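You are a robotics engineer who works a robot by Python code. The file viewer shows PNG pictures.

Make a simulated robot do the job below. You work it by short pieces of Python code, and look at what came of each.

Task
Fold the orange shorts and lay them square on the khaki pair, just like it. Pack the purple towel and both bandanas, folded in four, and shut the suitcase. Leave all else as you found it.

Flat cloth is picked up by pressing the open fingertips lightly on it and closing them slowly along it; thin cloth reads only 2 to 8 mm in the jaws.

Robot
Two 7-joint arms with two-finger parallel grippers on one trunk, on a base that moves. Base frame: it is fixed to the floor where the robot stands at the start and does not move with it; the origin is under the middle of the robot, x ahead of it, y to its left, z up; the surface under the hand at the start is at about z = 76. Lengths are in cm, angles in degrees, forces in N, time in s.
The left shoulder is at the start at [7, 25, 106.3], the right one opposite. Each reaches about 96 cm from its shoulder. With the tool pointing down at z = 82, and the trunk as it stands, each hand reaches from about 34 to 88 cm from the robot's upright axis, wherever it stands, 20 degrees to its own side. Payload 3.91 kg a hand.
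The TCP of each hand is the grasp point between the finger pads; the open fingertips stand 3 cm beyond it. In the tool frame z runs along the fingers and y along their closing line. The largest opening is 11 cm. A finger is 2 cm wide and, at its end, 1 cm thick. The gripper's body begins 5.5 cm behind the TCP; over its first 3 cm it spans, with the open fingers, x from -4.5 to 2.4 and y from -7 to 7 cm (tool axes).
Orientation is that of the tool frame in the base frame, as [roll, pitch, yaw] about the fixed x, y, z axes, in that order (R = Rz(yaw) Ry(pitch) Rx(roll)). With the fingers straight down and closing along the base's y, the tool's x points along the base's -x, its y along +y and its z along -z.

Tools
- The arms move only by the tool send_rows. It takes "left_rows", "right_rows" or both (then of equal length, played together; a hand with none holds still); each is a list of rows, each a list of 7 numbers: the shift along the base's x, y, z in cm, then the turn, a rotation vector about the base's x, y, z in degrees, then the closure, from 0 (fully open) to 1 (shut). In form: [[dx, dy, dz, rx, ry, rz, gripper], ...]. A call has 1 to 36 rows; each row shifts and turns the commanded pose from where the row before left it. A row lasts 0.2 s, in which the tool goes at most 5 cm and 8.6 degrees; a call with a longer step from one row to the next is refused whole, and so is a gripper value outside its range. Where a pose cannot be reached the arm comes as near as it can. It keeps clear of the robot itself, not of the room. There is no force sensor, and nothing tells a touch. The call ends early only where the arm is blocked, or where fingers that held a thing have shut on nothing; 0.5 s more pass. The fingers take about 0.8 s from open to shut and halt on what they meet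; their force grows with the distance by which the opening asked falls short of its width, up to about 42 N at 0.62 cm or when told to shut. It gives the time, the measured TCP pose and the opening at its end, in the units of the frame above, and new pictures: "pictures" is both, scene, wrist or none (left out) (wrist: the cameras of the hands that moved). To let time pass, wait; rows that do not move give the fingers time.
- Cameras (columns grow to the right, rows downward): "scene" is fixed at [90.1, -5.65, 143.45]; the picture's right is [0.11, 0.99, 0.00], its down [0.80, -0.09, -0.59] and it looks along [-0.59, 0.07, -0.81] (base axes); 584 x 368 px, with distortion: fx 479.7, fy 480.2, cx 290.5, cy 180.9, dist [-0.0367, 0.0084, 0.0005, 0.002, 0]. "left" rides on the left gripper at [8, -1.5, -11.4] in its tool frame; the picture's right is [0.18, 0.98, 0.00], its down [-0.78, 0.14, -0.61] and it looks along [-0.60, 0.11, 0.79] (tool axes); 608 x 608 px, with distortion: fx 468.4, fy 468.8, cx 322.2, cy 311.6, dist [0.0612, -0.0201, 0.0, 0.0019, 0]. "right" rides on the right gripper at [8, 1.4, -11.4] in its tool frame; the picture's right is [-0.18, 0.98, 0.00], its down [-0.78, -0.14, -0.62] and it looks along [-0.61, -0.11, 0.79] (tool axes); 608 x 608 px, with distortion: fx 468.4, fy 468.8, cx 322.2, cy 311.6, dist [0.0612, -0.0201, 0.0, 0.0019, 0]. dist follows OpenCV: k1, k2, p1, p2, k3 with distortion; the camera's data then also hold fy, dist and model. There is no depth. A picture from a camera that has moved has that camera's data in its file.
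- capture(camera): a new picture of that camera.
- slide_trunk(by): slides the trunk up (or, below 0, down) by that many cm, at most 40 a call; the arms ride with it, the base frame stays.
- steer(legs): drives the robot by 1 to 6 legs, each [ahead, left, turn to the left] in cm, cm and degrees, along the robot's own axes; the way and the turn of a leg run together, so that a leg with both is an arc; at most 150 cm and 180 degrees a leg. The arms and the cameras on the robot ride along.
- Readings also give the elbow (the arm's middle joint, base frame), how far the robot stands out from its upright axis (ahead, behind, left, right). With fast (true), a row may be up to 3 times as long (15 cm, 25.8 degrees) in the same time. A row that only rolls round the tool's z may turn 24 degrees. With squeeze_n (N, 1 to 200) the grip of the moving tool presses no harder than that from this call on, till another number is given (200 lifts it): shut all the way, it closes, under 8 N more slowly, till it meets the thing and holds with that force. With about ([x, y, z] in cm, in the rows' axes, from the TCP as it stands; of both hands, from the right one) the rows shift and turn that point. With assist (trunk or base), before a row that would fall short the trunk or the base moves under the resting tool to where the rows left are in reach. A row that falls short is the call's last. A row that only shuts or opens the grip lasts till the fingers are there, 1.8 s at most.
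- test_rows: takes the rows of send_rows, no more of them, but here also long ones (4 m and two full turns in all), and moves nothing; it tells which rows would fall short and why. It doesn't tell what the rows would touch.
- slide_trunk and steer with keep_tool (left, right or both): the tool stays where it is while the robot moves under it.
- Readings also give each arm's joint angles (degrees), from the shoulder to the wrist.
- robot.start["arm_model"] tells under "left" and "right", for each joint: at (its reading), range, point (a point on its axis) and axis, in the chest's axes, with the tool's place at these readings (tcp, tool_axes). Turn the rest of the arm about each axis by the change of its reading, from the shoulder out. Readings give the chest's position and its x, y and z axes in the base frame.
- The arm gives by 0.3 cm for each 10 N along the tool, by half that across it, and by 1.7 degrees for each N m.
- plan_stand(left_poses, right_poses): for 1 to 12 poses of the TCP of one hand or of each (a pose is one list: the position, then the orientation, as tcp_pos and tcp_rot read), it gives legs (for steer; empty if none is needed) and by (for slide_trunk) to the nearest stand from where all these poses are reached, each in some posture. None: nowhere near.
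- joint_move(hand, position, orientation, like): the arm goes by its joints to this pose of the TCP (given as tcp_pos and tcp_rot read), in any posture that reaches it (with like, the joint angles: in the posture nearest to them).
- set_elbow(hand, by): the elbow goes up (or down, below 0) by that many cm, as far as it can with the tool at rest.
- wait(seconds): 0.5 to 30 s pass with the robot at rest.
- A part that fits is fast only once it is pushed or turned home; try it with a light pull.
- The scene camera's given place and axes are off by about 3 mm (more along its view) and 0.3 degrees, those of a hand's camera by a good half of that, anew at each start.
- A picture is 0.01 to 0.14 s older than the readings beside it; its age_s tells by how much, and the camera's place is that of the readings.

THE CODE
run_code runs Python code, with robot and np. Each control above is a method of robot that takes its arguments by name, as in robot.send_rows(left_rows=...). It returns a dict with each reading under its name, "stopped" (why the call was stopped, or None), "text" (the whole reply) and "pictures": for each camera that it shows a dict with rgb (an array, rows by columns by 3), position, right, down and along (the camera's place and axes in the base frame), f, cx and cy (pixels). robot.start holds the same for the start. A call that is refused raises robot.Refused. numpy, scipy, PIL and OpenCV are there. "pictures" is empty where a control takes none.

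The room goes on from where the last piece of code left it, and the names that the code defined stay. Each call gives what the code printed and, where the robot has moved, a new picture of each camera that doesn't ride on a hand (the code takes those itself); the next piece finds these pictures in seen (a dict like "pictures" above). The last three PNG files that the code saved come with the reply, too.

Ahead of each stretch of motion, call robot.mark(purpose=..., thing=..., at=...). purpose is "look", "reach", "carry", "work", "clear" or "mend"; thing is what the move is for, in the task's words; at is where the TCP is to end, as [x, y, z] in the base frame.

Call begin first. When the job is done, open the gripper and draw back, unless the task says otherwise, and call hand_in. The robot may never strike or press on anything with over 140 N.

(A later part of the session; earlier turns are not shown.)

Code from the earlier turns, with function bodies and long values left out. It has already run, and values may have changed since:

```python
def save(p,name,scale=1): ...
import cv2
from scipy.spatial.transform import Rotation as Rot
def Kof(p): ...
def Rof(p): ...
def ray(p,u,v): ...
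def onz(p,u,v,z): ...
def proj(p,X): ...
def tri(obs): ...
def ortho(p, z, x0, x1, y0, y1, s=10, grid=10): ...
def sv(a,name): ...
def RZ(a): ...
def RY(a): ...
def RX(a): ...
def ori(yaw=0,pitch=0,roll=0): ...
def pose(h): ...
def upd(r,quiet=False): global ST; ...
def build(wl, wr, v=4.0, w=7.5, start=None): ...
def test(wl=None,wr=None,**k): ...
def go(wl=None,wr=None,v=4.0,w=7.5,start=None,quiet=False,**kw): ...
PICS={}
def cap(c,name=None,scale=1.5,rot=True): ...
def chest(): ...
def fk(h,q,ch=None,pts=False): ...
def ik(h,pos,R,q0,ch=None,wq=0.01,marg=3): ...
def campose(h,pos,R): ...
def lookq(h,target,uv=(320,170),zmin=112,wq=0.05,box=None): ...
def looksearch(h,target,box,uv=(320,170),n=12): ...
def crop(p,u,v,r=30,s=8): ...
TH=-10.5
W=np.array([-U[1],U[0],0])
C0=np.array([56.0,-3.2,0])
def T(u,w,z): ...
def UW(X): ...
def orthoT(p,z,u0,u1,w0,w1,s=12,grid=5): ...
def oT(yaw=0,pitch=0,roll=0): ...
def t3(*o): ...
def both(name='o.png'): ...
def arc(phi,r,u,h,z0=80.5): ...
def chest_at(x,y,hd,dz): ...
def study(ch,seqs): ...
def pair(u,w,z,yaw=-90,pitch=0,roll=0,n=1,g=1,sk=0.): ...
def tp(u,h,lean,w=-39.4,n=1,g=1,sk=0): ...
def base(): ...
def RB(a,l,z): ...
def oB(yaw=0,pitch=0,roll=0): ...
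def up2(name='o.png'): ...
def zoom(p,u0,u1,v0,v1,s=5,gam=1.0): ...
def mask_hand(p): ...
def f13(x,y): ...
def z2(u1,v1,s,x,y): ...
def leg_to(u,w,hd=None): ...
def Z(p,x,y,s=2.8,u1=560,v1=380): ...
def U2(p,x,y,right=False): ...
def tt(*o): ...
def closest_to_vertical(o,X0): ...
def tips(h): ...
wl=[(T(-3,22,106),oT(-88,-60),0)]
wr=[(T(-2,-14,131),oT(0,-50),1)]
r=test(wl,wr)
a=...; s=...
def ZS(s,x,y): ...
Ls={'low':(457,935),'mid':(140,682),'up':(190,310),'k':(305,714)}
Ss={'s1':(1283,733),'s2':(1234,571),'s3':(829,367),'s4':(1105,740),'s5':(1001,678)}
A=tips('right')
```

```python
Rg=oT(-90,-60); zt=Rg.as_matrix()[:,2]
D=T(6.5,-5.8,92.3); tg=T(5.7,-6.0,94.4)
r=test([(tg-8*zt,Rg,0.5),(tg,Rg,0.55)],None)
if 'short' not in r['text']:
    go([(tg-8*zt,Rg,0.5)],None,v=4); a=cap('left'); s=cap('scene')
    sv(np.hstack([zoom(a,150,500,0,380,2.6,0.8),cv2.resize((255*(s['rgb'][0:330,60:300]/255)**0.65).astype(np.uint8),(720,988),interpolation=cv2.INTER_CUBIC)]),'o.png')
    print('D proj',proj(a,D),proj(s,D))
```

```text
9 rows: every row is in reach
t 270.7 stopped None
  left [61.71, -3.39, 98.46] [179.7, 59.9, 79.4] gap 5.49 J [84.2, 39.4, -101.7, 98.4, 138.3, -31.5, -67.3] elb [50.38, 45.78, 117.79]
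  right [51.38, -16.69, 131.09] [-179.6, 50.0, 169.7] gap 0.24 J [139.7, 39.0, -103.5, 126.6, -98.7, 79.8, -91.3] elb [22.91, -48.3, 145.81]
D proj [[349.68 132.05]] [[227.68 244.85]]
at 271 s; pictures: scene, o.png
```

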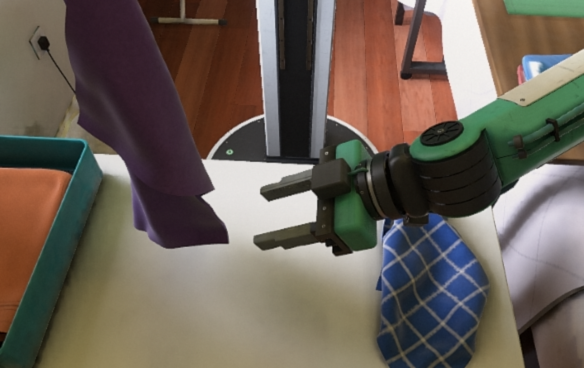

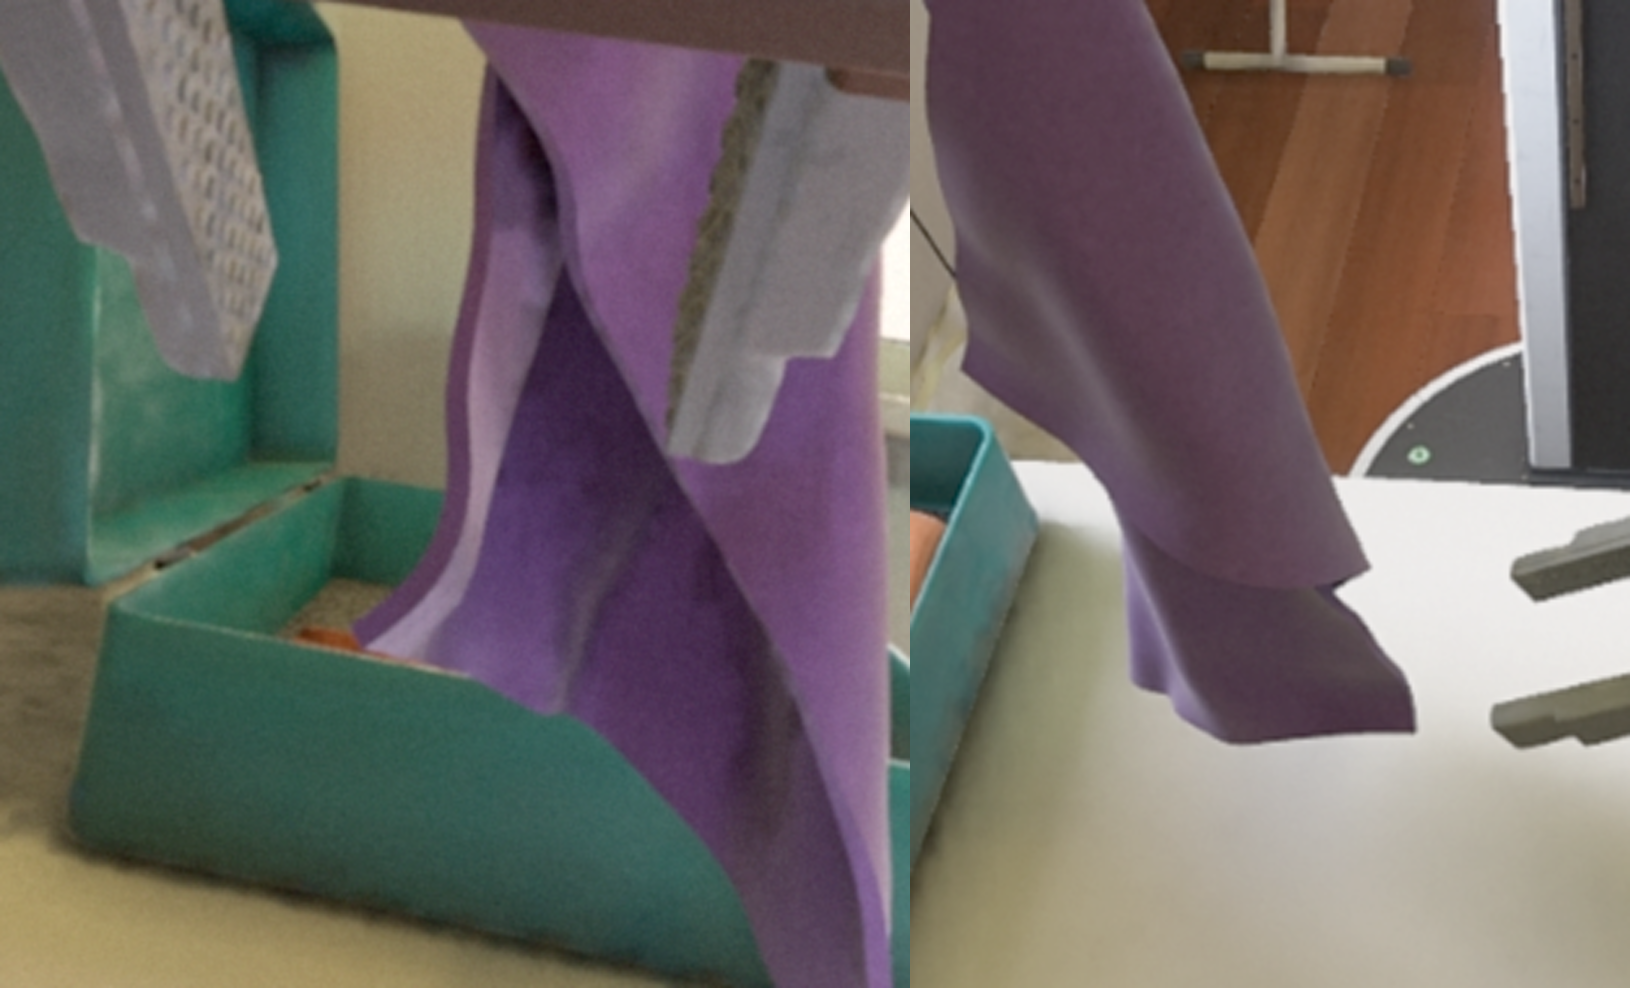

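```python
def ZS(s,x,y,x0=910): return (s,60+(x-x0)/3-0.33,y/2.994-0.33)
d0=tt(Z(a,358,637,2.6,500,380),ZS(s,1415,731)); d1=tt(Z(a,450,520,2.6,500,380),ZS(s,1402,672)); print(d0,d1)
c=(d0[0]*0.4+d1[0]*0.6)
tip=np.array([c[0]-0.2,c[1]-2.4,d0[0][2]+1.0]); tg=T(*tip)-3*zt
print('tips target',tip)
if max(d0[1])<0.6:
    robot.mark(purpose='reach',thing='purple towel',at=list(map(float,tg.round(1))))
    go([(tg-4*zt,Rg,0.55,2),(tg,Rg,0.55,2),(None,None,1,4),(None,None,1,1)],None); a=cap('left'); s=cap('scene')
    sv(np.hstack([zoom(a,150,500,0,380,2.6,0.8),cv2.resize((255*(s['rgb'][0:330,60:300]/255)**0.65).astype(np.uint8),(720,988),interpolation=cv2.INTER_CUBIC)]),'o.png')
```

```text
(array([ 6.77, -5.66, 92.5 ]), [0.27, 0.27]) (array([ 5.48, -6.16, 94.54]), [0.44, 0.44])
tips target [ 5.8  -8.36 93.5 ]
t 278.7 stopped None
  left [60.73, -9.93, 94.9] [-179.2, 60.1, 80.1] gap 0.39 J [80.9, 30.4, -102.5, 93.4, 136.3, -26.9, -65.5] elb [52.5, 40.1, 115.4]
  right [51.43, -16.79, 131.04] [-179.7, 50.0, 169.7] gap 0.24 J [139.7, 38.9, -103.5, 126.6, -98.7, 79.8, -91.3] elb [23.0, -48.3, 145.81]
at 279 s; pictures: scene, o.png
```

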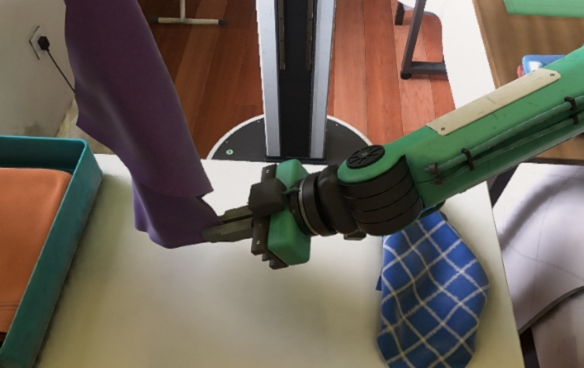

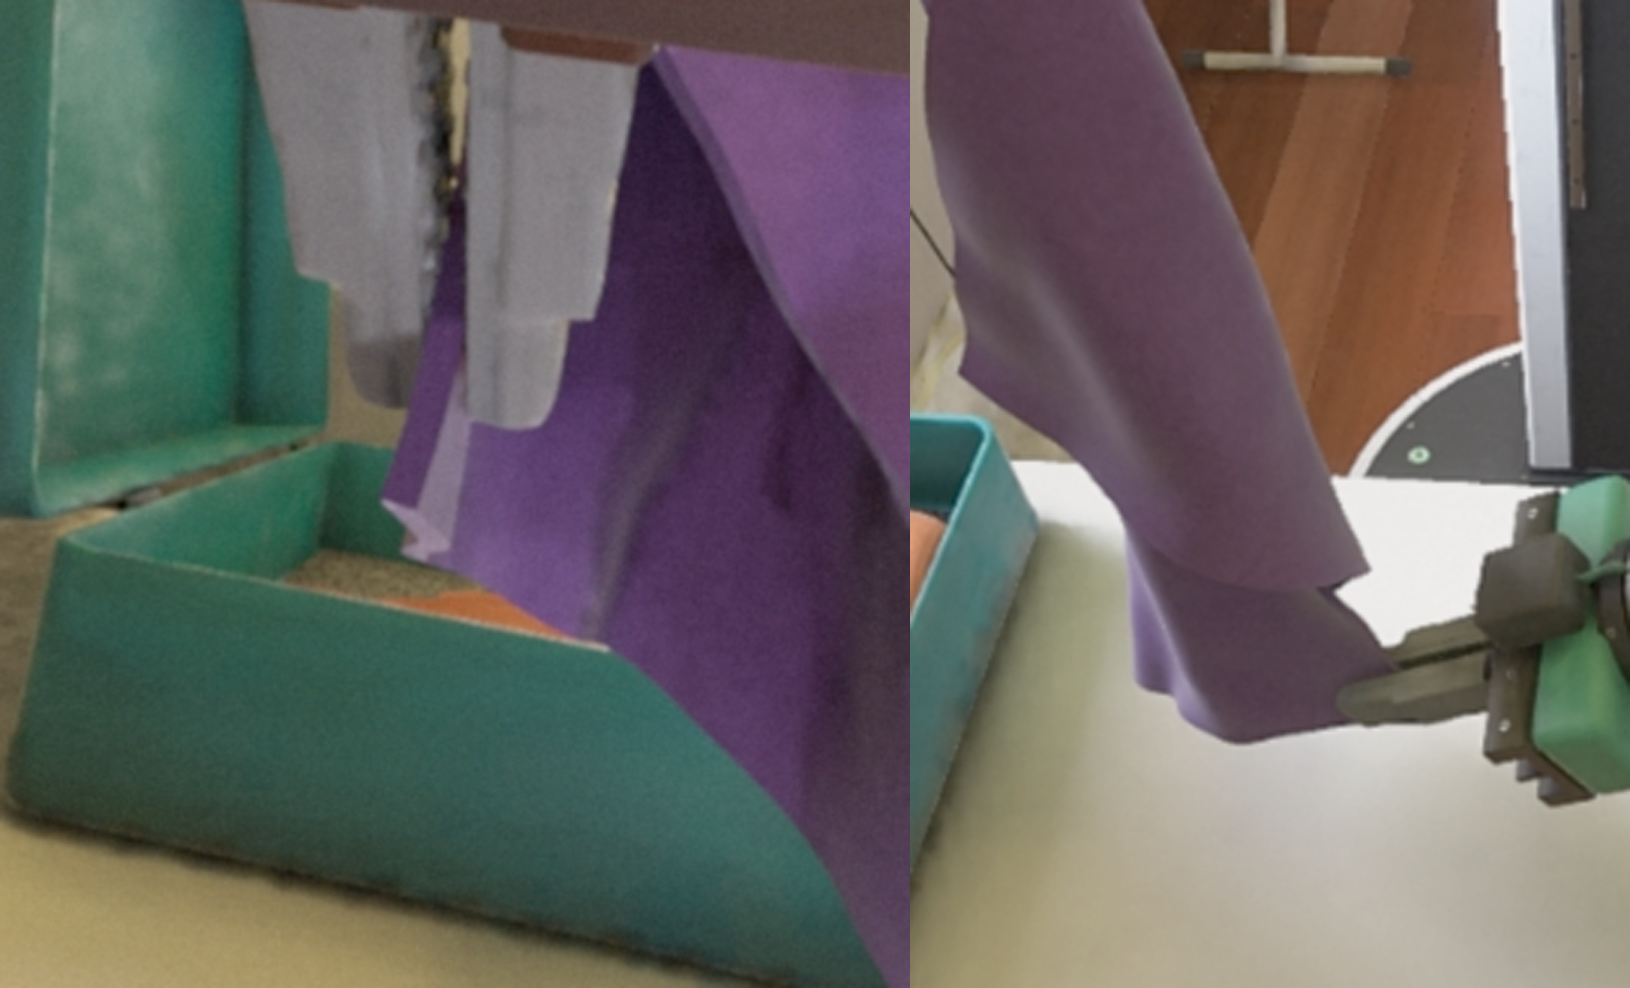

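```python
def TP(u,w,z,R,g=1,n=1): return (T(u,w,z)-3*R.as_matrix()[:,2],R,g,n)   # pose from fingertip position
wl=[TP(9,-1,96,oT(-90,-55),n=3),TP(8,6,103,oT(-90,-45),n=3),TP(3,10.5,112,oT(-90,-30),n=3)]
wr=[TP(0,-18,125,oT(12,-45)),TP(0,-22,121,oT(28,-36)),TP(1,-24.5,113,oT(45,-25))]
print([np.linalg.norm((l[0]+3*l[1].as_matrix()[:,2])-(r_[0]+3*r_[1].as_matrix()[:,2])).round(1) for l,r_ in zip(wl,wr)])
r=test(wl,wr)
if 'short' not in r['text']:
    robot.mark(purpose='work',thing='purple towel',at=list(map(float,wl[-1][0].round(1))))
    go(wl,wr,v=4); a,b=both()
```

```text
[np.float64(34.8), np.float64(34.2), np.float64(35.1)]
9 rows: every row is in reach
t 281.6 stopped None
  left [61.11, 7.94, 114.65] [179.7, 29.8, 79.2] gap 0.39 J [120.0, 45.0, -114.3, 105.9, 128.8, -58.8, -42.2] elb [45.21, 49.89, 135.51]
  right [51.4, -28.03, 115.7] [179.8, 25.3, -145.7] gap 0.24 J [122.7, 61.7, -109.4, 121.1, -77.9, 66.0, -166.3] elb [17.59, -58.2, 132.01]
at 282 s; pictures: scene, o.png
```

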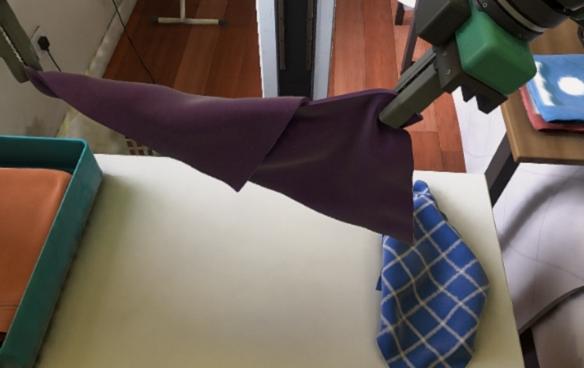

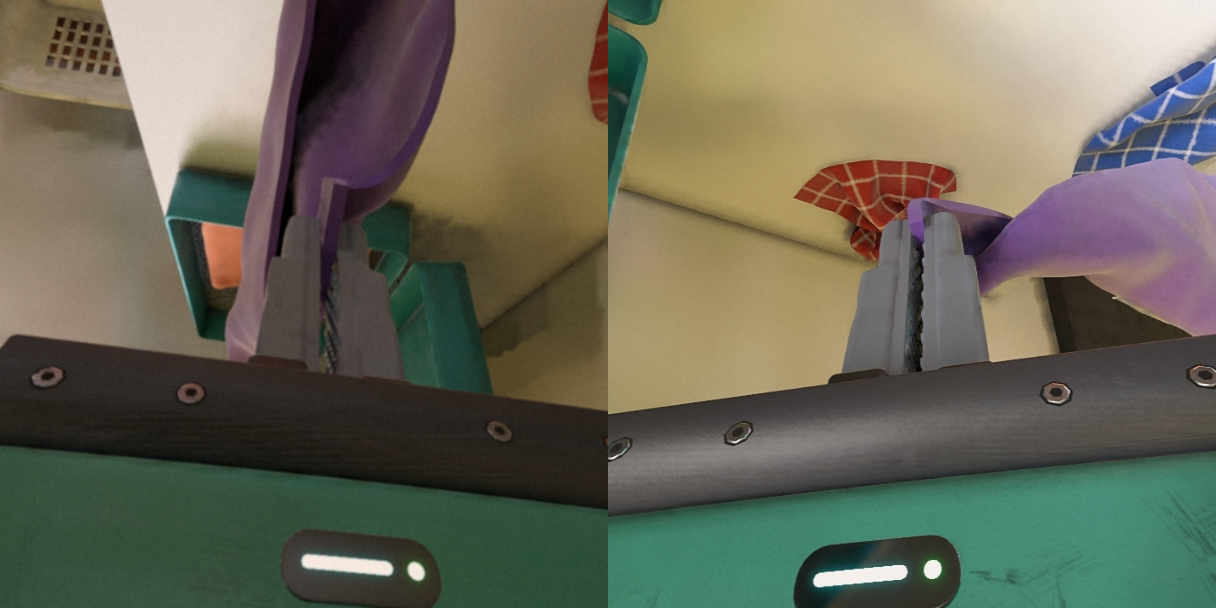

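```python
wl=[TP(3,7,124,oT(-80,-40),n=3),TP(3,0,134,oT(-70,-50),n=3)]
wr=[TP(1,-22,107,oT(35,-30)),TP(0,-11,102,oT(30,-35))]
print([np.linalg.norm((l[0]+3*l[1].as_matrix()[:,2])-(r_[0]+3*r_[1].as_matrix()[:,2])).round(1) for l,r_ in zip(wl,wr)])
r=test(wl,wr)
if 'short' not in r['text']:
    robot.mark(purpose='mend',thing='purple towel',at=list(map(float,wl[-1][0].round(1))))
    go(wl,wr,v=4.8); a,b=both()
```

```text
[np.float64(33.7), np.float64(34.0)]
8 rows: every row is in reach
t 285.0 stopped None
  left [58.53, -1.59, 135.76] [-179.9, 49.6, 99.6] gap 0.39 J [135.1, 38.6, -107.2, 103.0, 136.4, -46.0, -13.7] elb [41.89, 46.9, 143.98]
  right [52.32, -14.44, 104.69] [179.8, 35.1, -160.4] gap 0.24 J [108.9, 42.9, -112.8, 131.0, -120.1, 56.9, -110.1] elb [30.32, -51.89, 130.6]
at 285 s; pictures: scene, o.png
```

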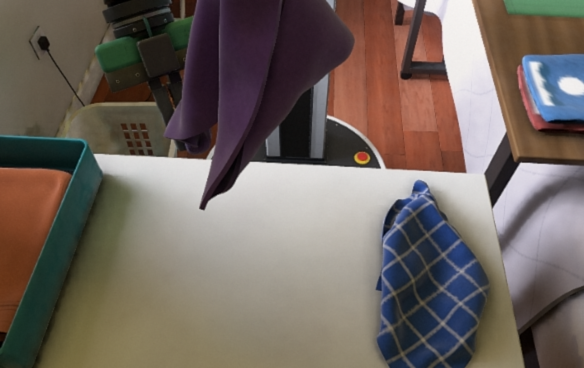

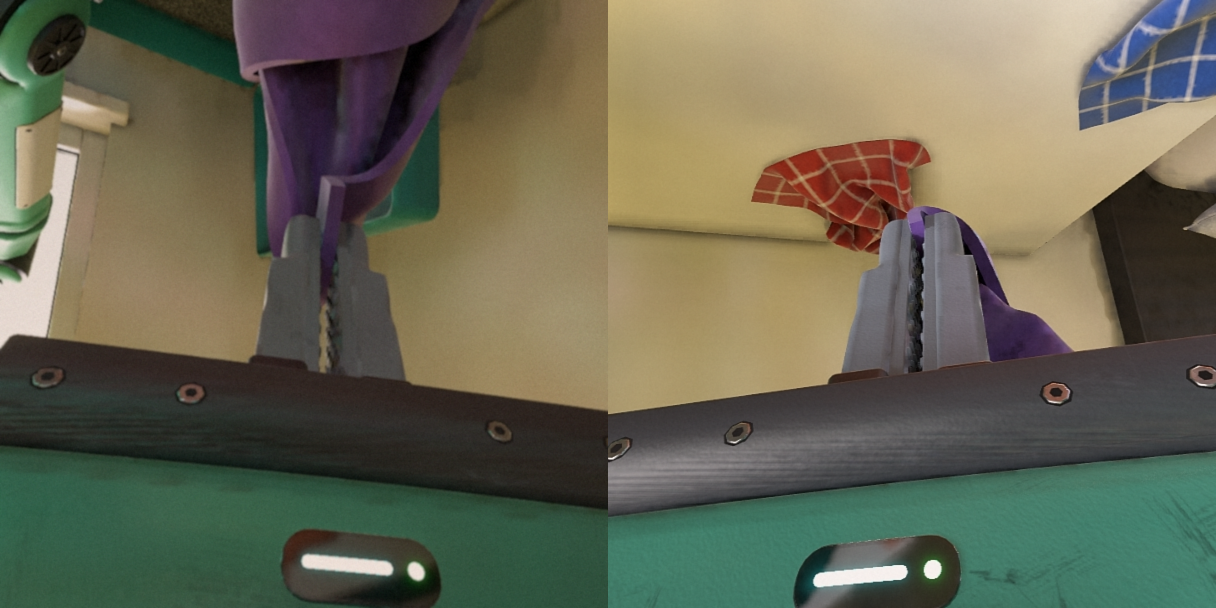

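```python
wl=[TP(3,6,123,oT(-80,-40),n=3),TP(2,9.5,111,oT(-90,-25),n=3)]
wr=[TP(1,-22,105,oT(35,-28)),TP(2,-26,111,oT(38,-22))]
r=test(wl,wr)
if 'short' not in r['text']:
    robot.mark(purpose='work',thing='purple towel',at=list(map(float,wl[-1][0].round(1))))
    go(wl,wr,v=4.2); a,b=both()
```

```text
6 rows: every row is in reach
t 289.5 stopped None
  left [59.98, 7.13, 113.88] [180.0, 25.5, 79.3] gap 0.39 J [121.6, 42.4, -116.1, 107.4, 126.5, -59.2, -38.4] elb [45.61, 48.51, 136.92]
  right [52.25, -29.82, 113.61] [-179.7, 21.7, -152.2] gap 0.24 J [122.8, 60.5, -113.1, 119.6, -81.0, 67.1, -160.6] elb [18.29, -57.89, 132.4]
at 290 s; pictures: scene, o.png
```

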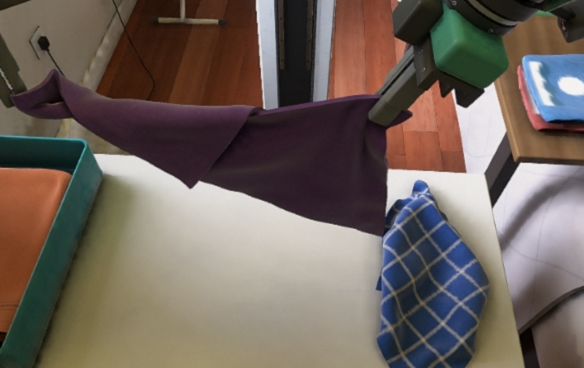

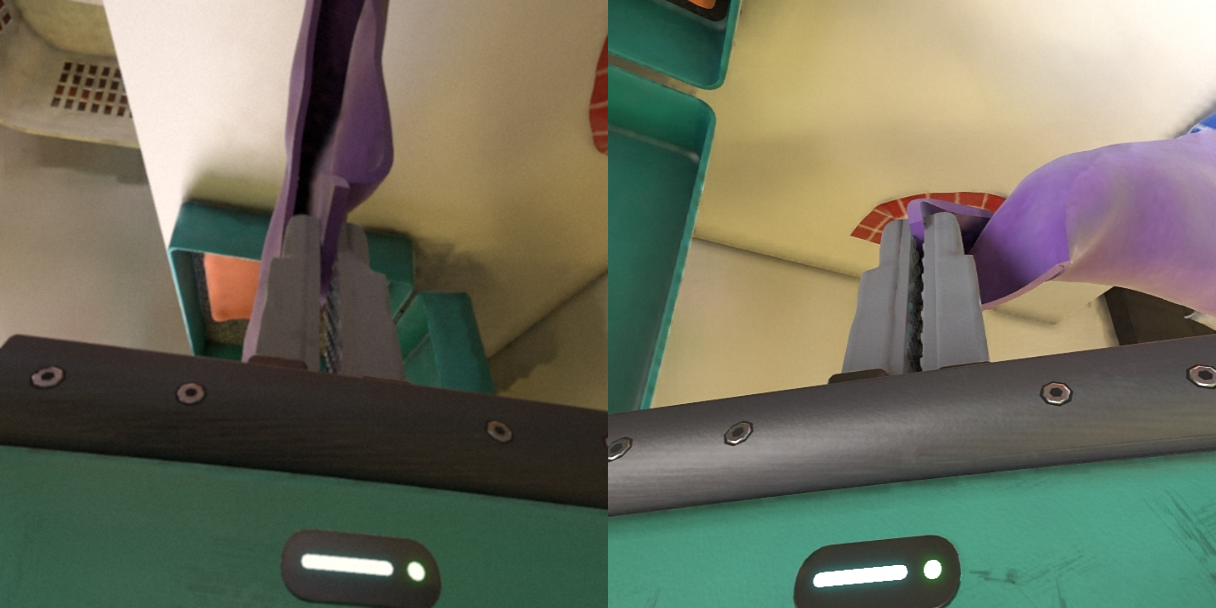

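```python
def RW(a): return Rot.from_rotvec(W*a,degrees=True)
Rn=oT(38,-22)
cands={'pitch':[TP(2,-26,111,RW(-t)*Rn) for t in(40,80,120,150)],
 'point':[TP(2,-26,111,RW(-40)*Rn),TP(2,-26,111,RW(-80)*RZ(TH)*RX(25)*RZ(-TH)*Rn),TP(2,-26,111,RW(-130)*RZ(TH)*RX(45)*RZ(-TH)*Rn),TP(2,-26,111,RW(-190)*RZ(TH)*RX(55)*RZ(-TH)*Rn)]}
for k,wr in cands.items():
    print(k,[UW(C0+x[1].as_matrix()[:,2]).round(2) for x in wr]); test(None,wr)
```

```text
pitch [array([ 0.82,  0.23, -0.52]), array([0.96, 0.23, 0.13]), array([0.66, 0.23, 0.72]), array([0.21, 0.23, 0.95])]
22 rows: right hand would fall short: row 10, 11, 12, 13, 14, 15, 16, 17, 18, 19, 20, 21, 22 (row 10: joint 4, 5, 7 at its end (1 is at the shoulder); short by 0.4 cm and 7.0 degrees; another posture of the arm reaches the last pose; with assist the robot looks for a place from which the rows are in reach)
point [array([ 0.82,  0.23, -0.52]), array([0.78, 0.6 , 0.16]), array([0.19, 0.82, 0.54]), array([-0.35,  0.89,  0.29])]
30 rows: right hand would fall short: row 14, 15, 16, 17, 18, 19, 20, 21, 22, 23, 24, 25, 26, 27, 28, 29, 30 (row 14: joint 5, 7 at its end (1 is at the shoulder); short by 0.2 cm and 3.0 degrees; another posture of the arm reaches the last pose; with assist the robot looks for a place from which the rows are in reach)
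at 292 s; pictures: scene
```

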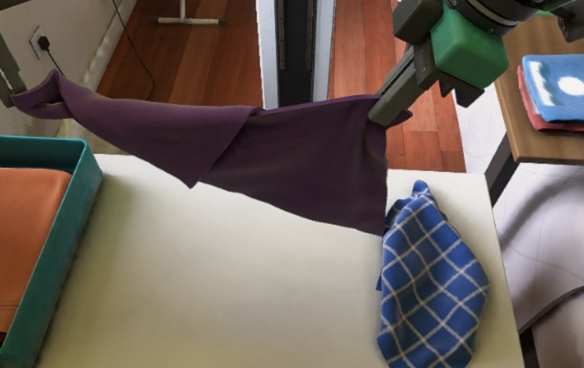

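```python
wl=[TP(5,4,101,oT(-90,-40),n=3),TP(6,-2,95.5,oT(-90,-50),n=3)]
wr=[TP(1,-20,122,oT(42,-36)),TP(-1,-12,129,oT(48,-48))]
wl2=[(None,None,0.5,2),TP(10,14,103,oT(-105,-58),g=0.3,n=4)]
r=test(wl+wl2,wr)
if 'short' not in r['text']:
    robot.mark(purpose='mend',thing='purple towel',at=list(map(float,wl2[-1][0].round(1))))
    go(wl+wl2,wr,v=4.2); upd(robot.wait(seconds=1.0),True); a=cap('left'); s=cap('scene')
    def pairimg(a,s,name='o.png'): sv(np.hstack([zoom(a,150,500,0,380,2.6,0.8),cv2.resize((255*(s['rgb'][0:330,80:380]/255)**0.65).astype(np.uint8),(900,988),interpolation=cv2.INTER_CUBIC)]),name)
    pairimg(a,s)
```

```text
14 rows: every row is in reach
t 295.5 stopped None
  left [69.49, 11.11, 104.59] [-179.8, 58.2, 64.9] gap 7.68 J [83.6, 46.3, -89.7, 80.1, 144.4, -71.3, -84.4] elb [48.09, 49.99, 118.3]
  right [51.09, -16.16, 130.96] [179.9, 47.9, -142.8] gap 0.24 J [131.5, 53.9, -99.0, 123.3, -76.9, 53.5, -151.9] elb [19.49, -55.31, 138.0]
at 297 s; pictures: scene, o.png
```

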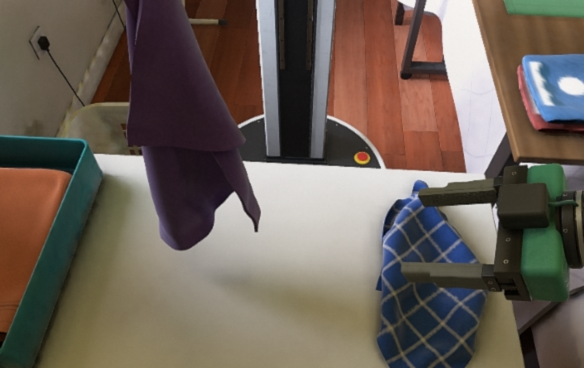

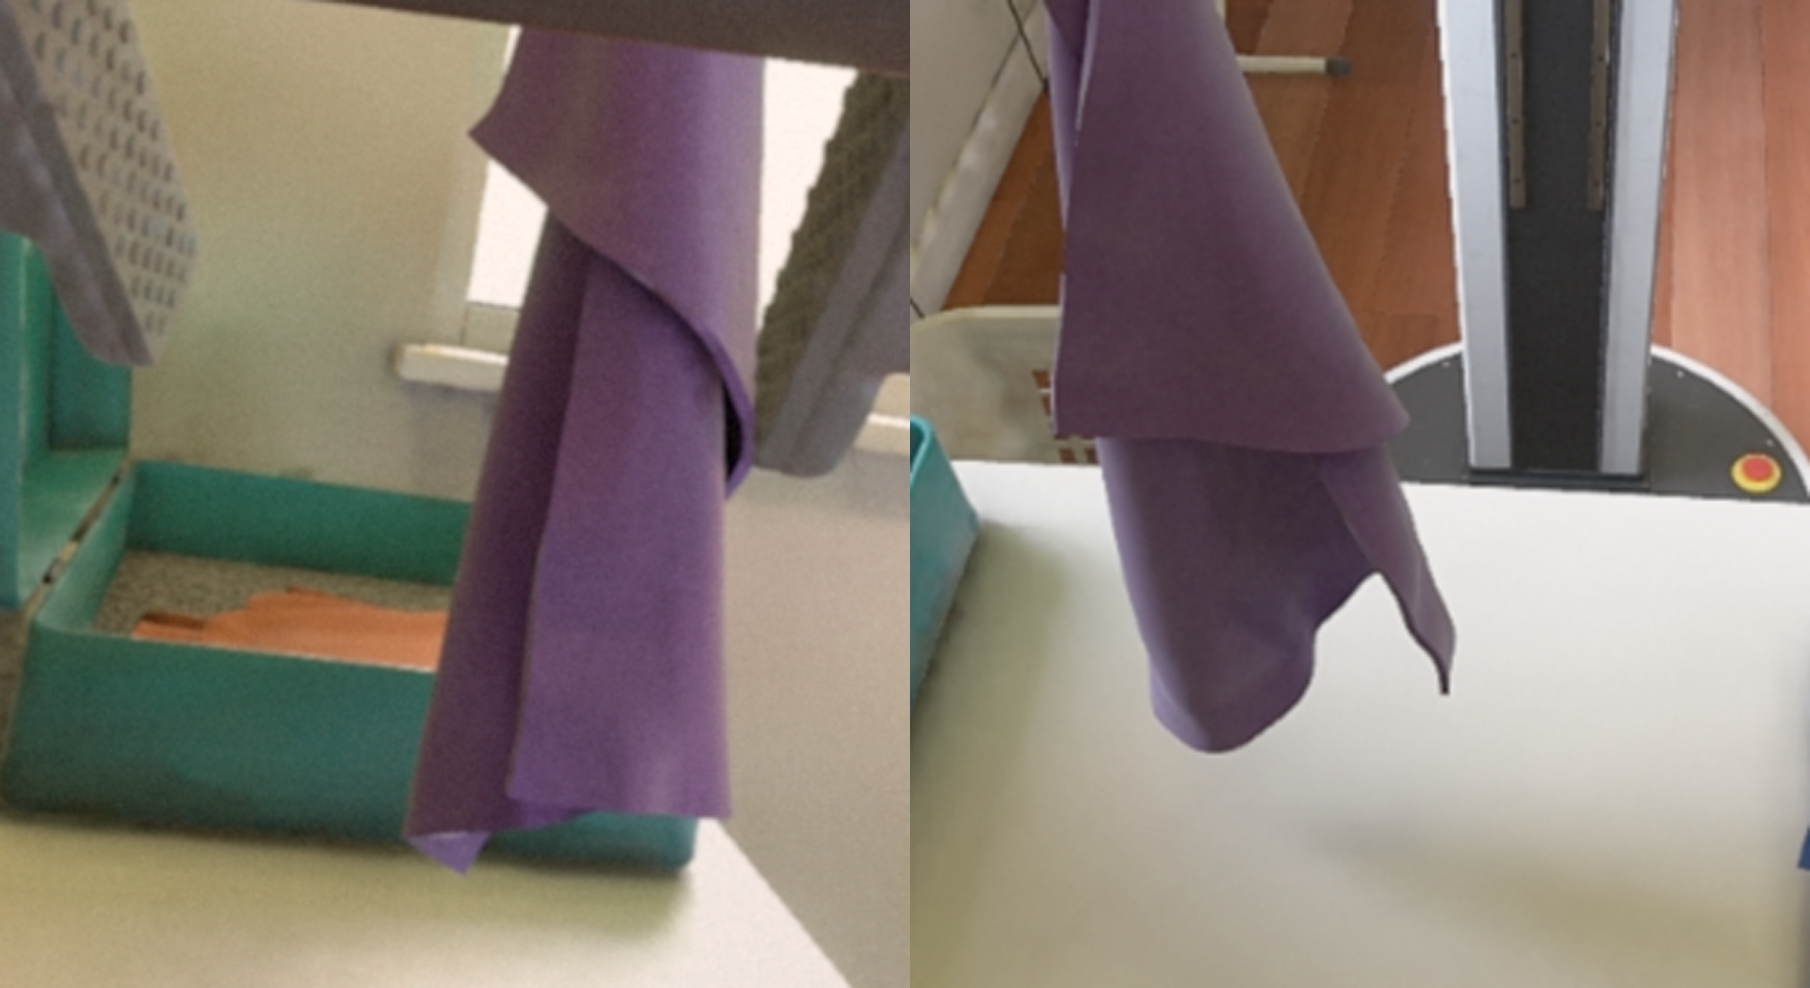

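```python
def ZS(s,x,y): return (s,80+(x-910)/3-0.33,y/2.994-0.33)
def ZL(a,x,y): return Z(a,x,y,2.6,500,380)
A=tips('right'); B,e=tri([ZL(a,470,132),ZS(s,1058,435)]); print('B',UW(B),e,np.linalg.norm(B-A))
def along(oL,polyS):
    best=None
    for (x0,y0),(x1,y1) in zip(polyS[:-1],polyS[1:]):
        for t in np.linspace(0,1,25):
            X,e=tri([oL,ZS(s,x0+(x1-x0)*t,y0+(y1-y0)*t)])
            if best is None or e[0]<best[1]: best=(UW(X),e[0])
    return best
for p_ in[(510,60),(500,90)]: print('AB edge',along(ZL(a,*p_),[(1058,435),(1066,270),(1078,130)]))
for p_ in[(510,168),(548,203),(600,252),(690,320)]: print('BC edge',along(ZL(a,*p_),[(1058,435),(1200,440),(1310,452),(1390,440),(1408,415)]))
print('cone silhouette',along(ZL(a,410,835),[(1152,710),(1215,750),(1290,700)]),'D',tt(ZL(a,510,795),ZS(s,1445,692)))
```

```text
B [  6.32 -13.19 109.89] [0.03, 0.03] 20.45717049696033
AB edge (array([  5.39, -12.57, 112.64]), 0.01)
AB edge (array([  5.52, -12.87, 111.55]), 0.02)
BC edge (array([  5.1 , -10.98, 108.56]), 0.01)
BC edge (array([  4.15,  -8.45, 107.35]), 0.01)
BC edge (array([  2.94,  -5.71, 105.89]), 0.01)
BC edge (array([  0.49,  -3.83, 104.27]), 0.01)
cone silhouette (array([  4.47, -13.15,  85.76]), 0.18) D (array([ 4.  , -2.46, 91.42]), [0.2, 0.2])
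at 297 s; pictures: none, as the robot has not moved
```

```python
robot.mark(purpose='work',thing='purple towel',at=list(map(float,T(0,-12,129).round(1))))
wr=[TP(0,-12,126,oT(0,0)),TP(0,-12,126,oT(-80,0)),TP(0,-12,126,oT(-155,0))]
r=test(None,wr)
if 'short' not in r['text']:
    go([TP(3,12,106,oT(-90,-62),g=0.4)],wr[:1],w=8.4)
    r=upd(robot.send_rows(right_rows=[[0,0,0,0,0,-155/9,1]]*9,pictures='none'))
    upd(robot.wait(seconds=1.0),True); a=cap('left'); s=cap('scene'); pairimg(a,s)
```

```text
30 rows: every row is in reach
t 300.0 stopped None
  left [61.6, 10.69, 107.38] [-179.9, 61.9, 79.5] gap 6.57 J [84.6, 59.3, -90.4, 105.9, 141.1, -47.9, -68.3] elb [42.29, 56.9, 119.4]
  right [53.77, -15.08, 128.96] [179.8, 0.0, 169.6] gap 0.24 J [134.7, 28.4, -109.4, 96.2, -51.5, 90.4, -118.5] elb [28.79, -43.0, 146.5]
t 302.3 stopped None
  left [61.59, 10.7, 107.39] [-179.9, 61.9, 79.5] gap 6.57 J [84.7, 59.3, -90.4, 105.9, 141.1, -48.0, -68.2] elb [42.29, 56.9, 119.4]
  right [53.8, -15.05, 129.03] [179.7, 0.2, 14.5] gap 0.24 J [145.7, 23.1, -124.8, 95.9, -41.2, 82.4, 28.5] elb [25.41, -39.1, 151.69]
at 304 s; pictures: scene, o.png
```

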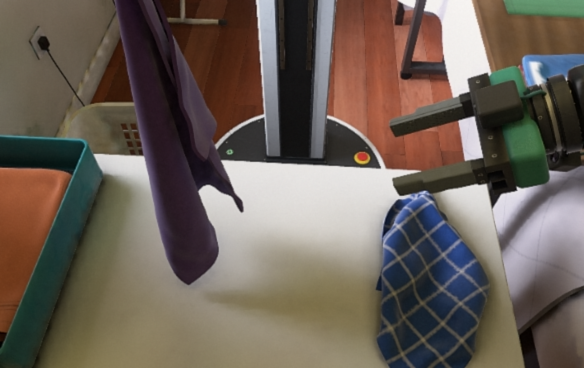

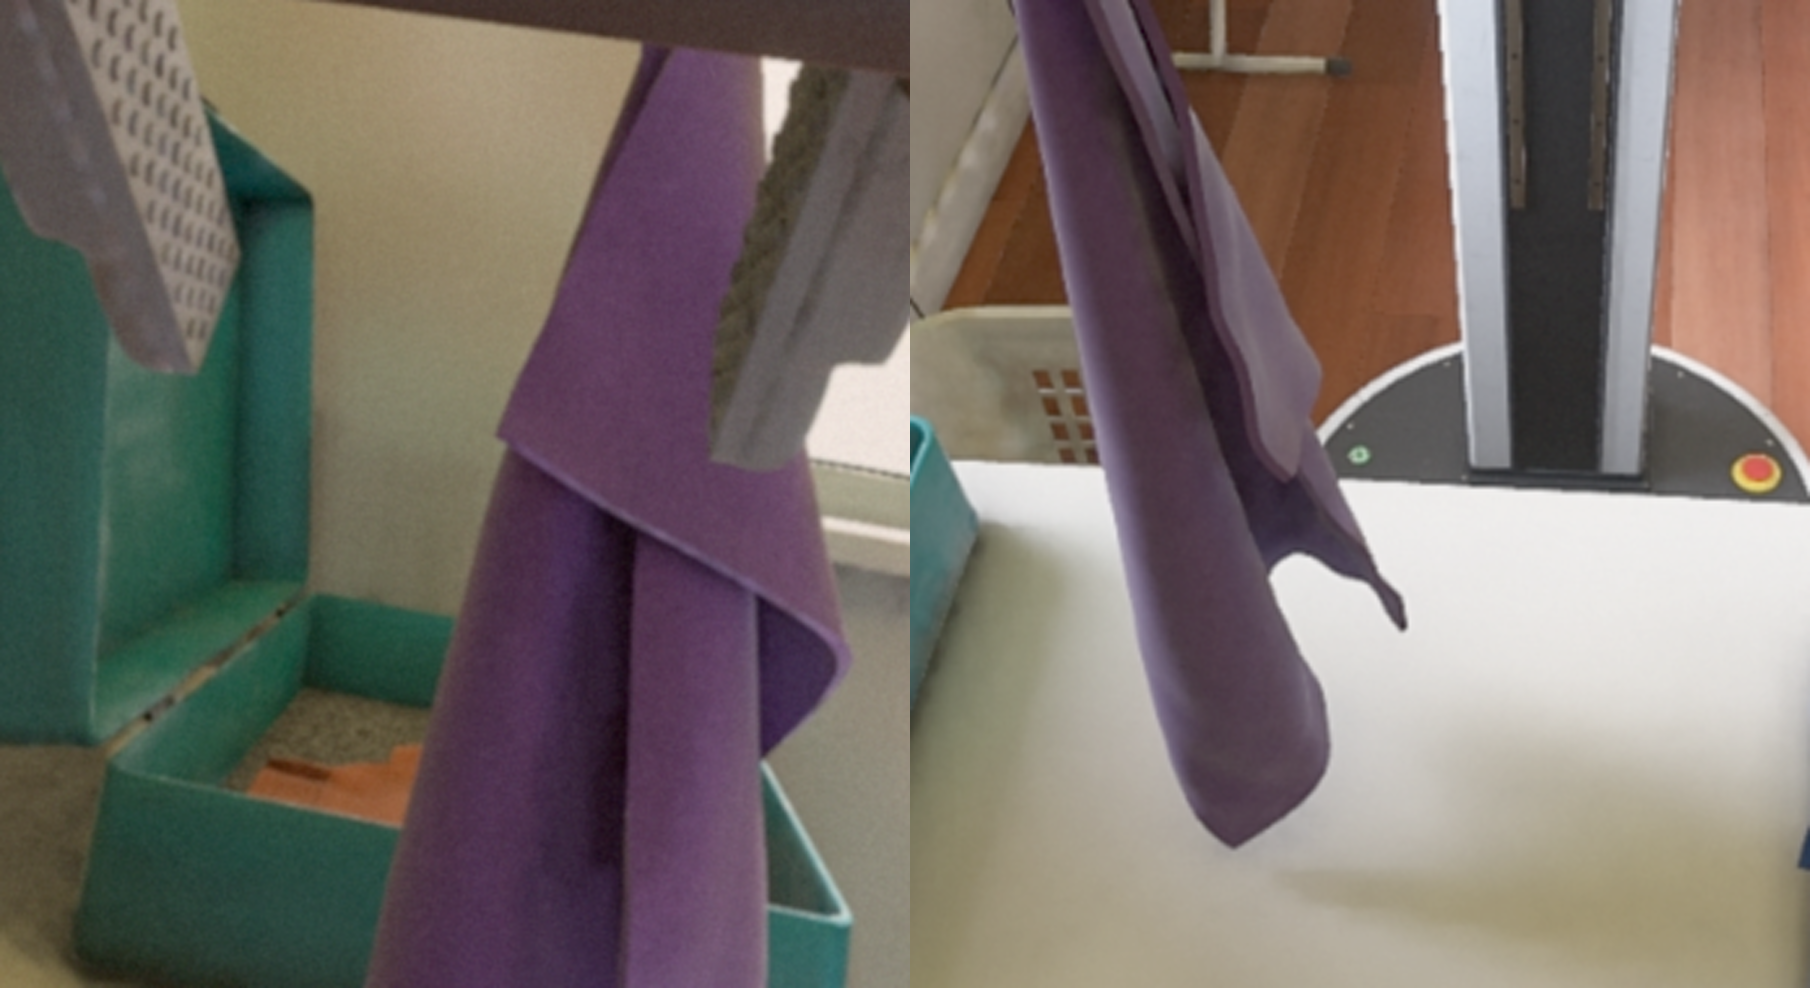

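```python
A=tips('right'); B,e=tri([ZL(a,498,435),ZS(s,1290,480)]); print('B',UW(B),e,np.linalg.norm(B-A))
for p_ in[(525,372),(548,325)]: print('AB edge',along(ZL(a,*p_),[(1290,480),(1250,420),(1215,310),(1195,240)]))
for p_ in[(560,480),(640,525),(750,588)]: print('BC edge',along(ZL(a,*p_),[(1296,478),(1305,420),(1322,370)]))
for yw in(-120,-135,-150):
    test([TP(9,-1,107,oT(yw,-55),g=0.6),TP(3,-6,105.5,oT(yw,-55),g=0.6)],None)
```

```text
B [  3.24  -7.26 104.41] [0.02, 0.02] 22.369717614538786
AB edge (array([  2.79,  -8.11, 106.28]), 0.02)
AB edge (array([  2.31,  -8.6 , 107.8 ]), 0.02)
BC edge (array([  1.33,  -7.39, 103.44]), 0.01)
BC edge (array([ -1.1 ,  -7.72, 102.6 ]), 0.02)
BC edge (array([ -4.32,  -7.86, 101.44]), 0.01)
7 rows: every row is in reach
9 rows: every row is in reach
11 rows: every row is in reach
at 306 s; pictures: scene
```

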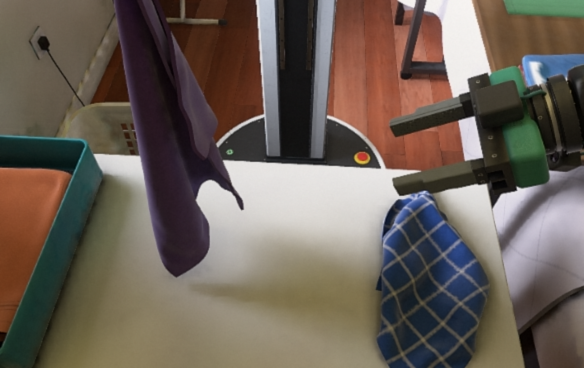

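```python
Rg=oT(-158,-58); zt=Rg.as_matrix()[:,2]
tip=T(0.7,-7.9,105.3); pre=tip-8*zt
wl=[TP(10,3,108,oT(-125,-58),g=0.55),(pre-3*zt,Rg,0.62)]
r=test(wl+[(tip-3*zt,Rg,0.62)],None)
if 'short' not in r['text']:
    robot.mark(purpose='reach',thing='purple towel',at=list(map(float,(tip-3*zt).round(1))))
    go(wl,None,w=8.3); a=cap('left'); s=cap('scene'); pairimg(a,s)
```

```text
12 rows: every row is in reach
t 311.2 stopped None
  left [64.33, -9.41, 111.09] [179.9, 58.2, 11.4] gap 4.17 J [89.4, 2.9, -88.3, 42.9, 143.2, -114.2, -105.6] elb [54.29, 20.98, 121.09]
  right [53.8, -15.23, 128.95] [179.8, 0.1, 14.7] gap 0.24 J [145.7, 23.1, -124.8, 96.1, -41.2, 82.3, 28.4] elb [25.27, -39.19, 151.69]
at 311 s; pictures: scene, o.png
```

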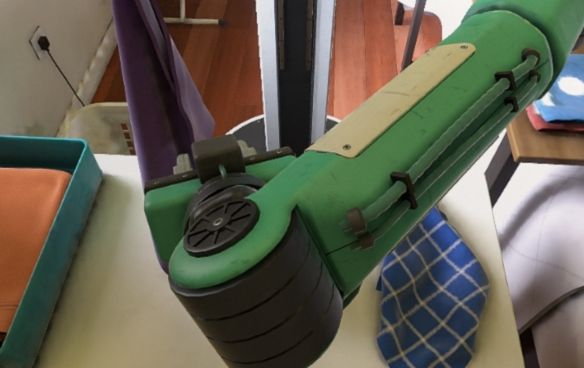

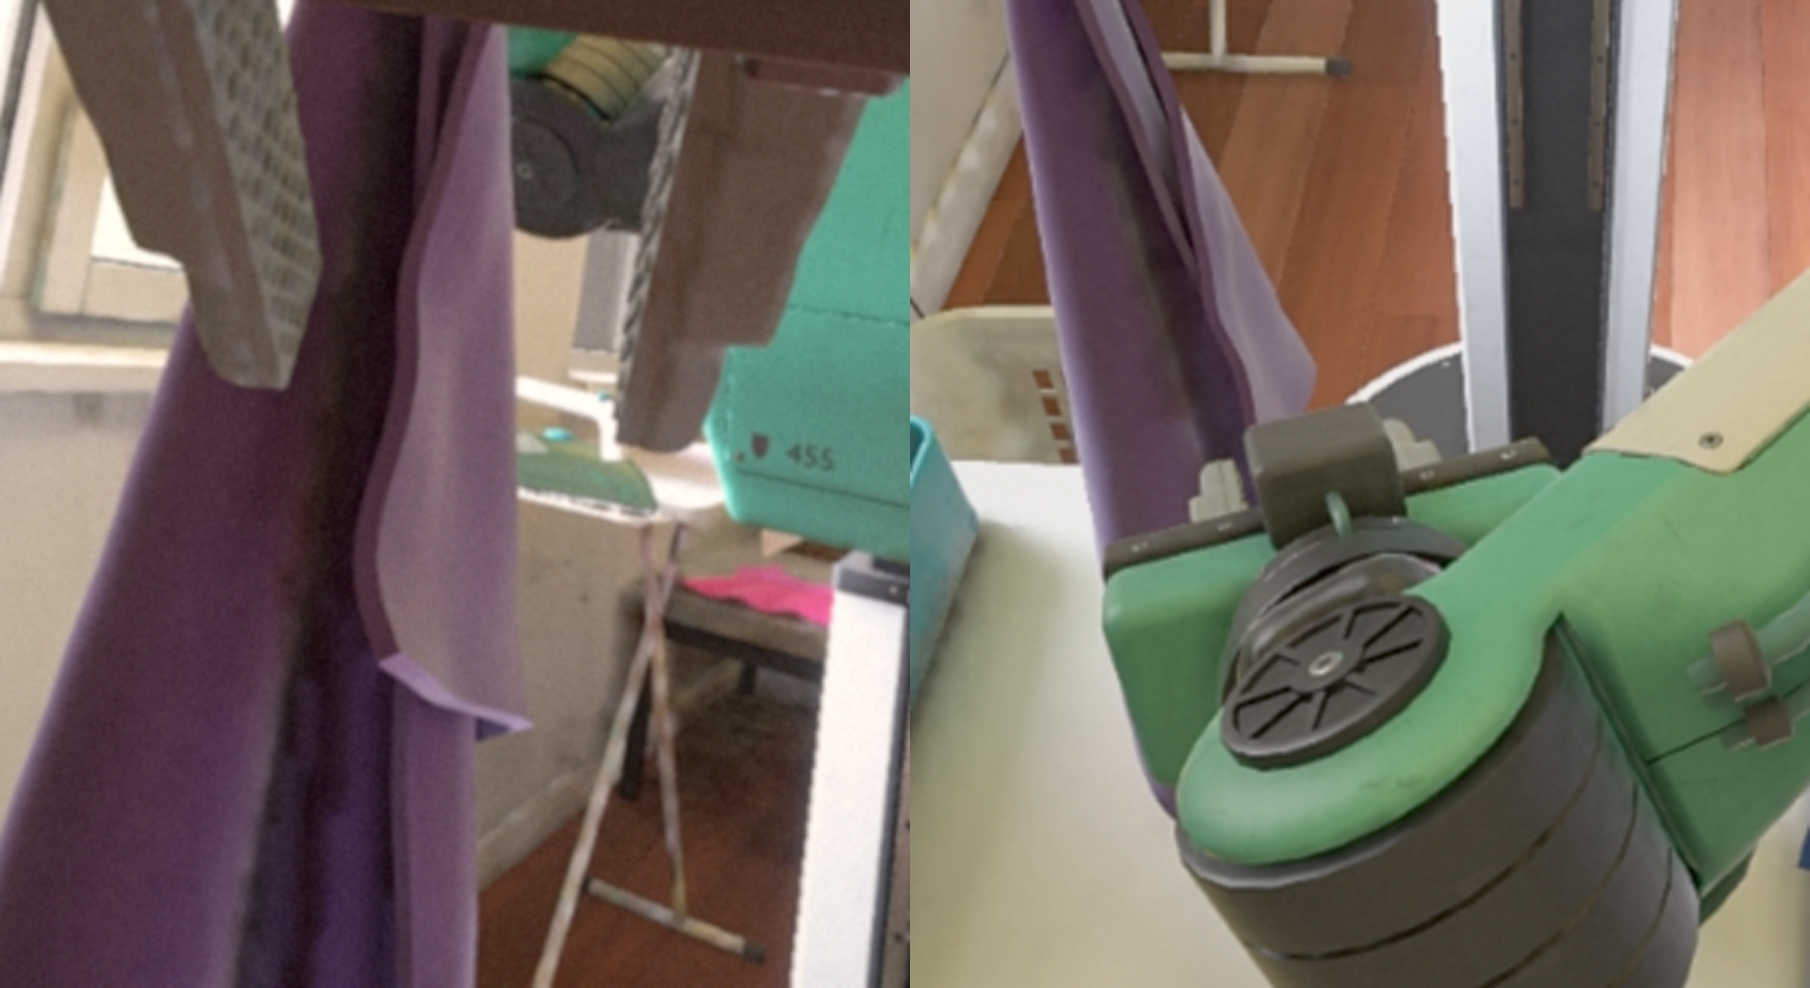

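```python
Bn=onz(*ZL(a,385,660),104.4); print('B by height',UW(Bn),'proj old',proj(a,B),ZL(a,385,660)[1:])
o=ZL(a,385,660); d=ray(*o); c=a['position']; Bc=c+d*((B-c)@d); print('nearest on ray',UW(Bc))
tip=Bc+(T(0.9,-7.9,105.4)-T(3.24,-7.26,104.41))
if np.linalg.norm(Bc-B)<1.2:
    go([(tip-3*zt,Rg,0.68,3),(None,None,1,3),(None,None,1,1)],None,v=3); a=cap('left'); s=cap('scene'); pairimg(a,s)
```

```text
B by height [  3.35  -7.9  104.4 ] proj old [[337.16 122.16]] (351.4230769230769, 125.65384615384616)
nearest on ray [  3.52  -7.81 104.45]
t 321.1 stopped None
  left [58.14, -11.1, 107.07] [-179.6, 57.9, 11.7] gap 0.33 J [85.6, 7.4, -88.4, 59.9, 142.1, -102.9, -99.8] elb [54.6, 24.09, 118.5]
  right [53.81, -15.25, 128.95] [179.8, 0.1, 14.7] gap 0.24 J [145.7, 23.1, -124.9, 96.0, -41.2, 82.3, 28.4] elb [25.39, -39.21, 151.69]
at 321 s; pictures: scene, o.png
```

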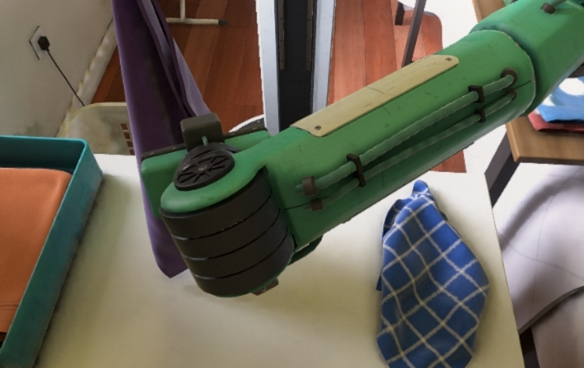

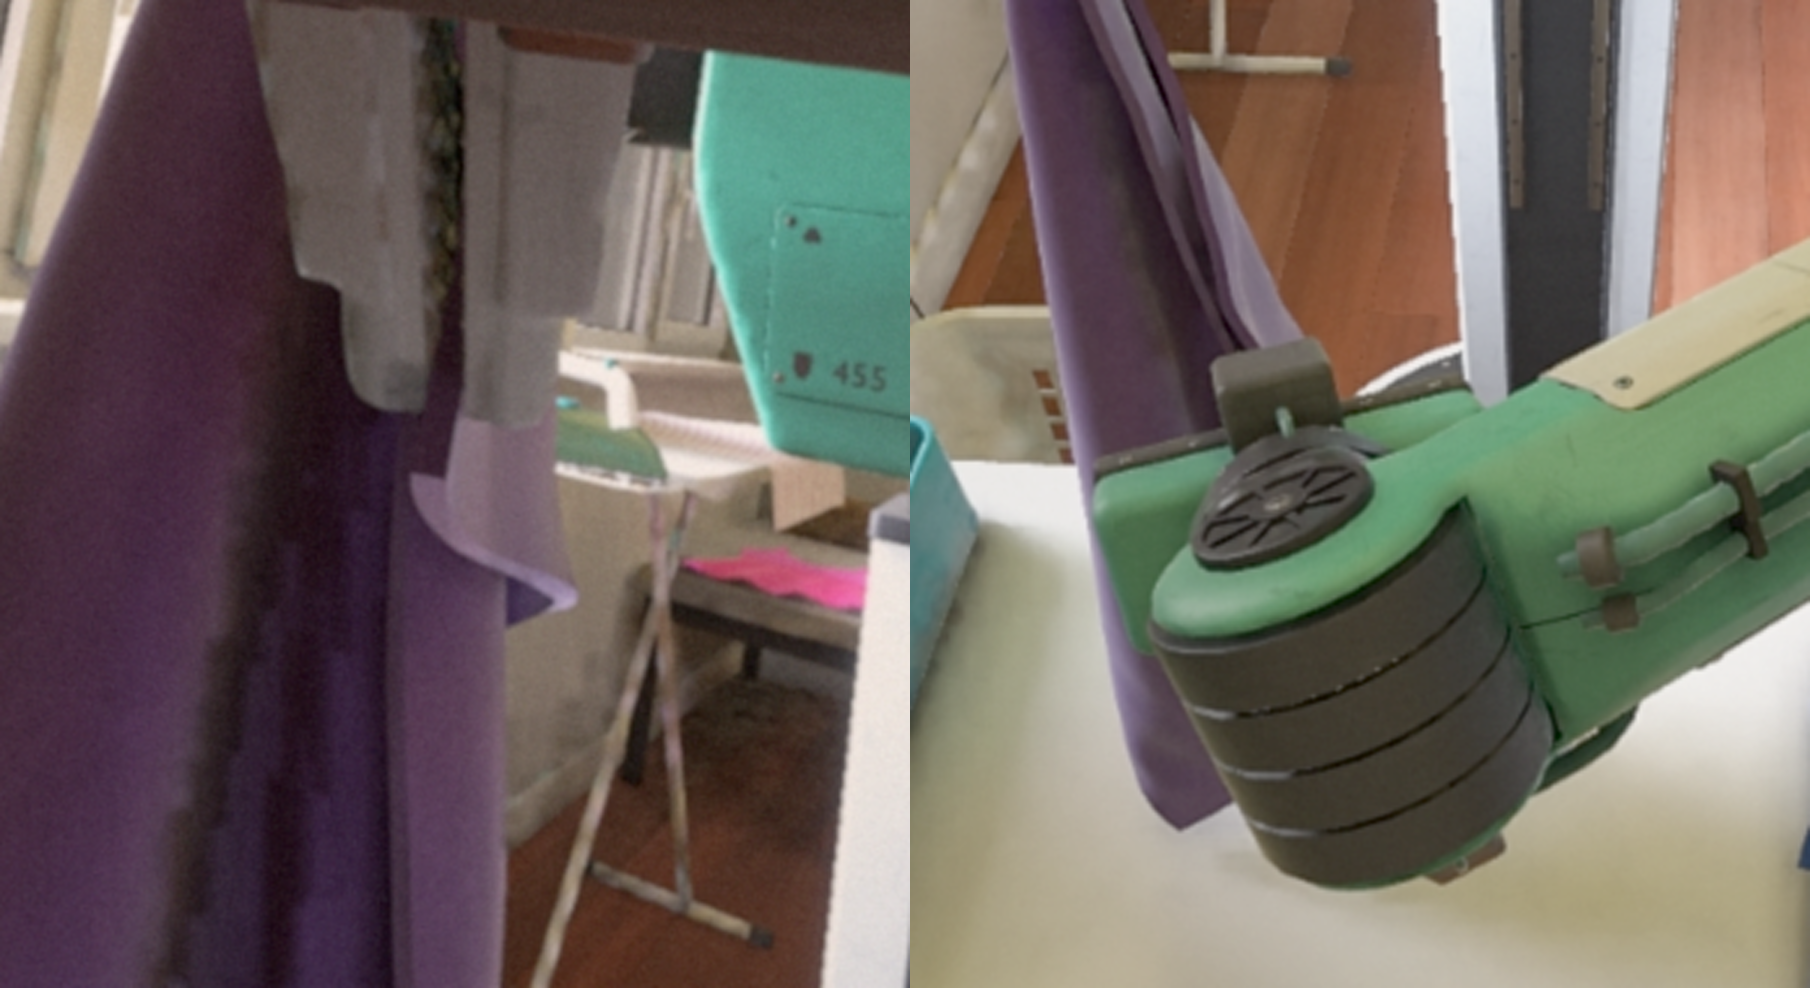

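```python
wl=[TP(1.5,-3,108,oT(-135,-50),n=3),TP(3,0,114,oT(-110,-40),n=3),TP(5,1,121,oT(-90,-25),n=3)]
wr=[TP(1,-14,124.5,oT(-132,0)),TP(3,-17.5,123,oT(-110,0)),TP(5,-19.3,121,oT(-90,0))]
print([np.linalg.norm((l[0]+3*l[1].as_matrix()[:,2])-(r_[0]+3*r_[1].as_matrix()[:,2])).round(1) for l,r_ in zip(wl,wr)])
r=test(wl,wr)
if 'short' not in r['text']:
    robot.mark(purpose='work',thing='purple towel',at=list(map(float,wl[-1][0].round(1))))
    go(wl,wr,v=4); a,b=both()
```

```text
[np.float64(19.8), np.float64(19.7), np.float64(20.3)]
12 rows: every row is in reach
t 325.0 stopped None
  left [61.33, -1.97, 123.71] [-180.0, 25.1, 79.4] gap 0.33 J [117.7, 30.2, -98.7, 93.3, 126.0, -72.1, -30.0] elb [49.2, 40.59, 137.7]
  right [57.47, -22.97, 123.99] [-179.8, -0.2, 79.6] gap 0.24 J [132.3, 33.6, -116.9, 94.3, -55.9, 87.3, -38.1] elb [28.12, -46.18, 143.79]
at 325 s; pictures: scene, o.png
```

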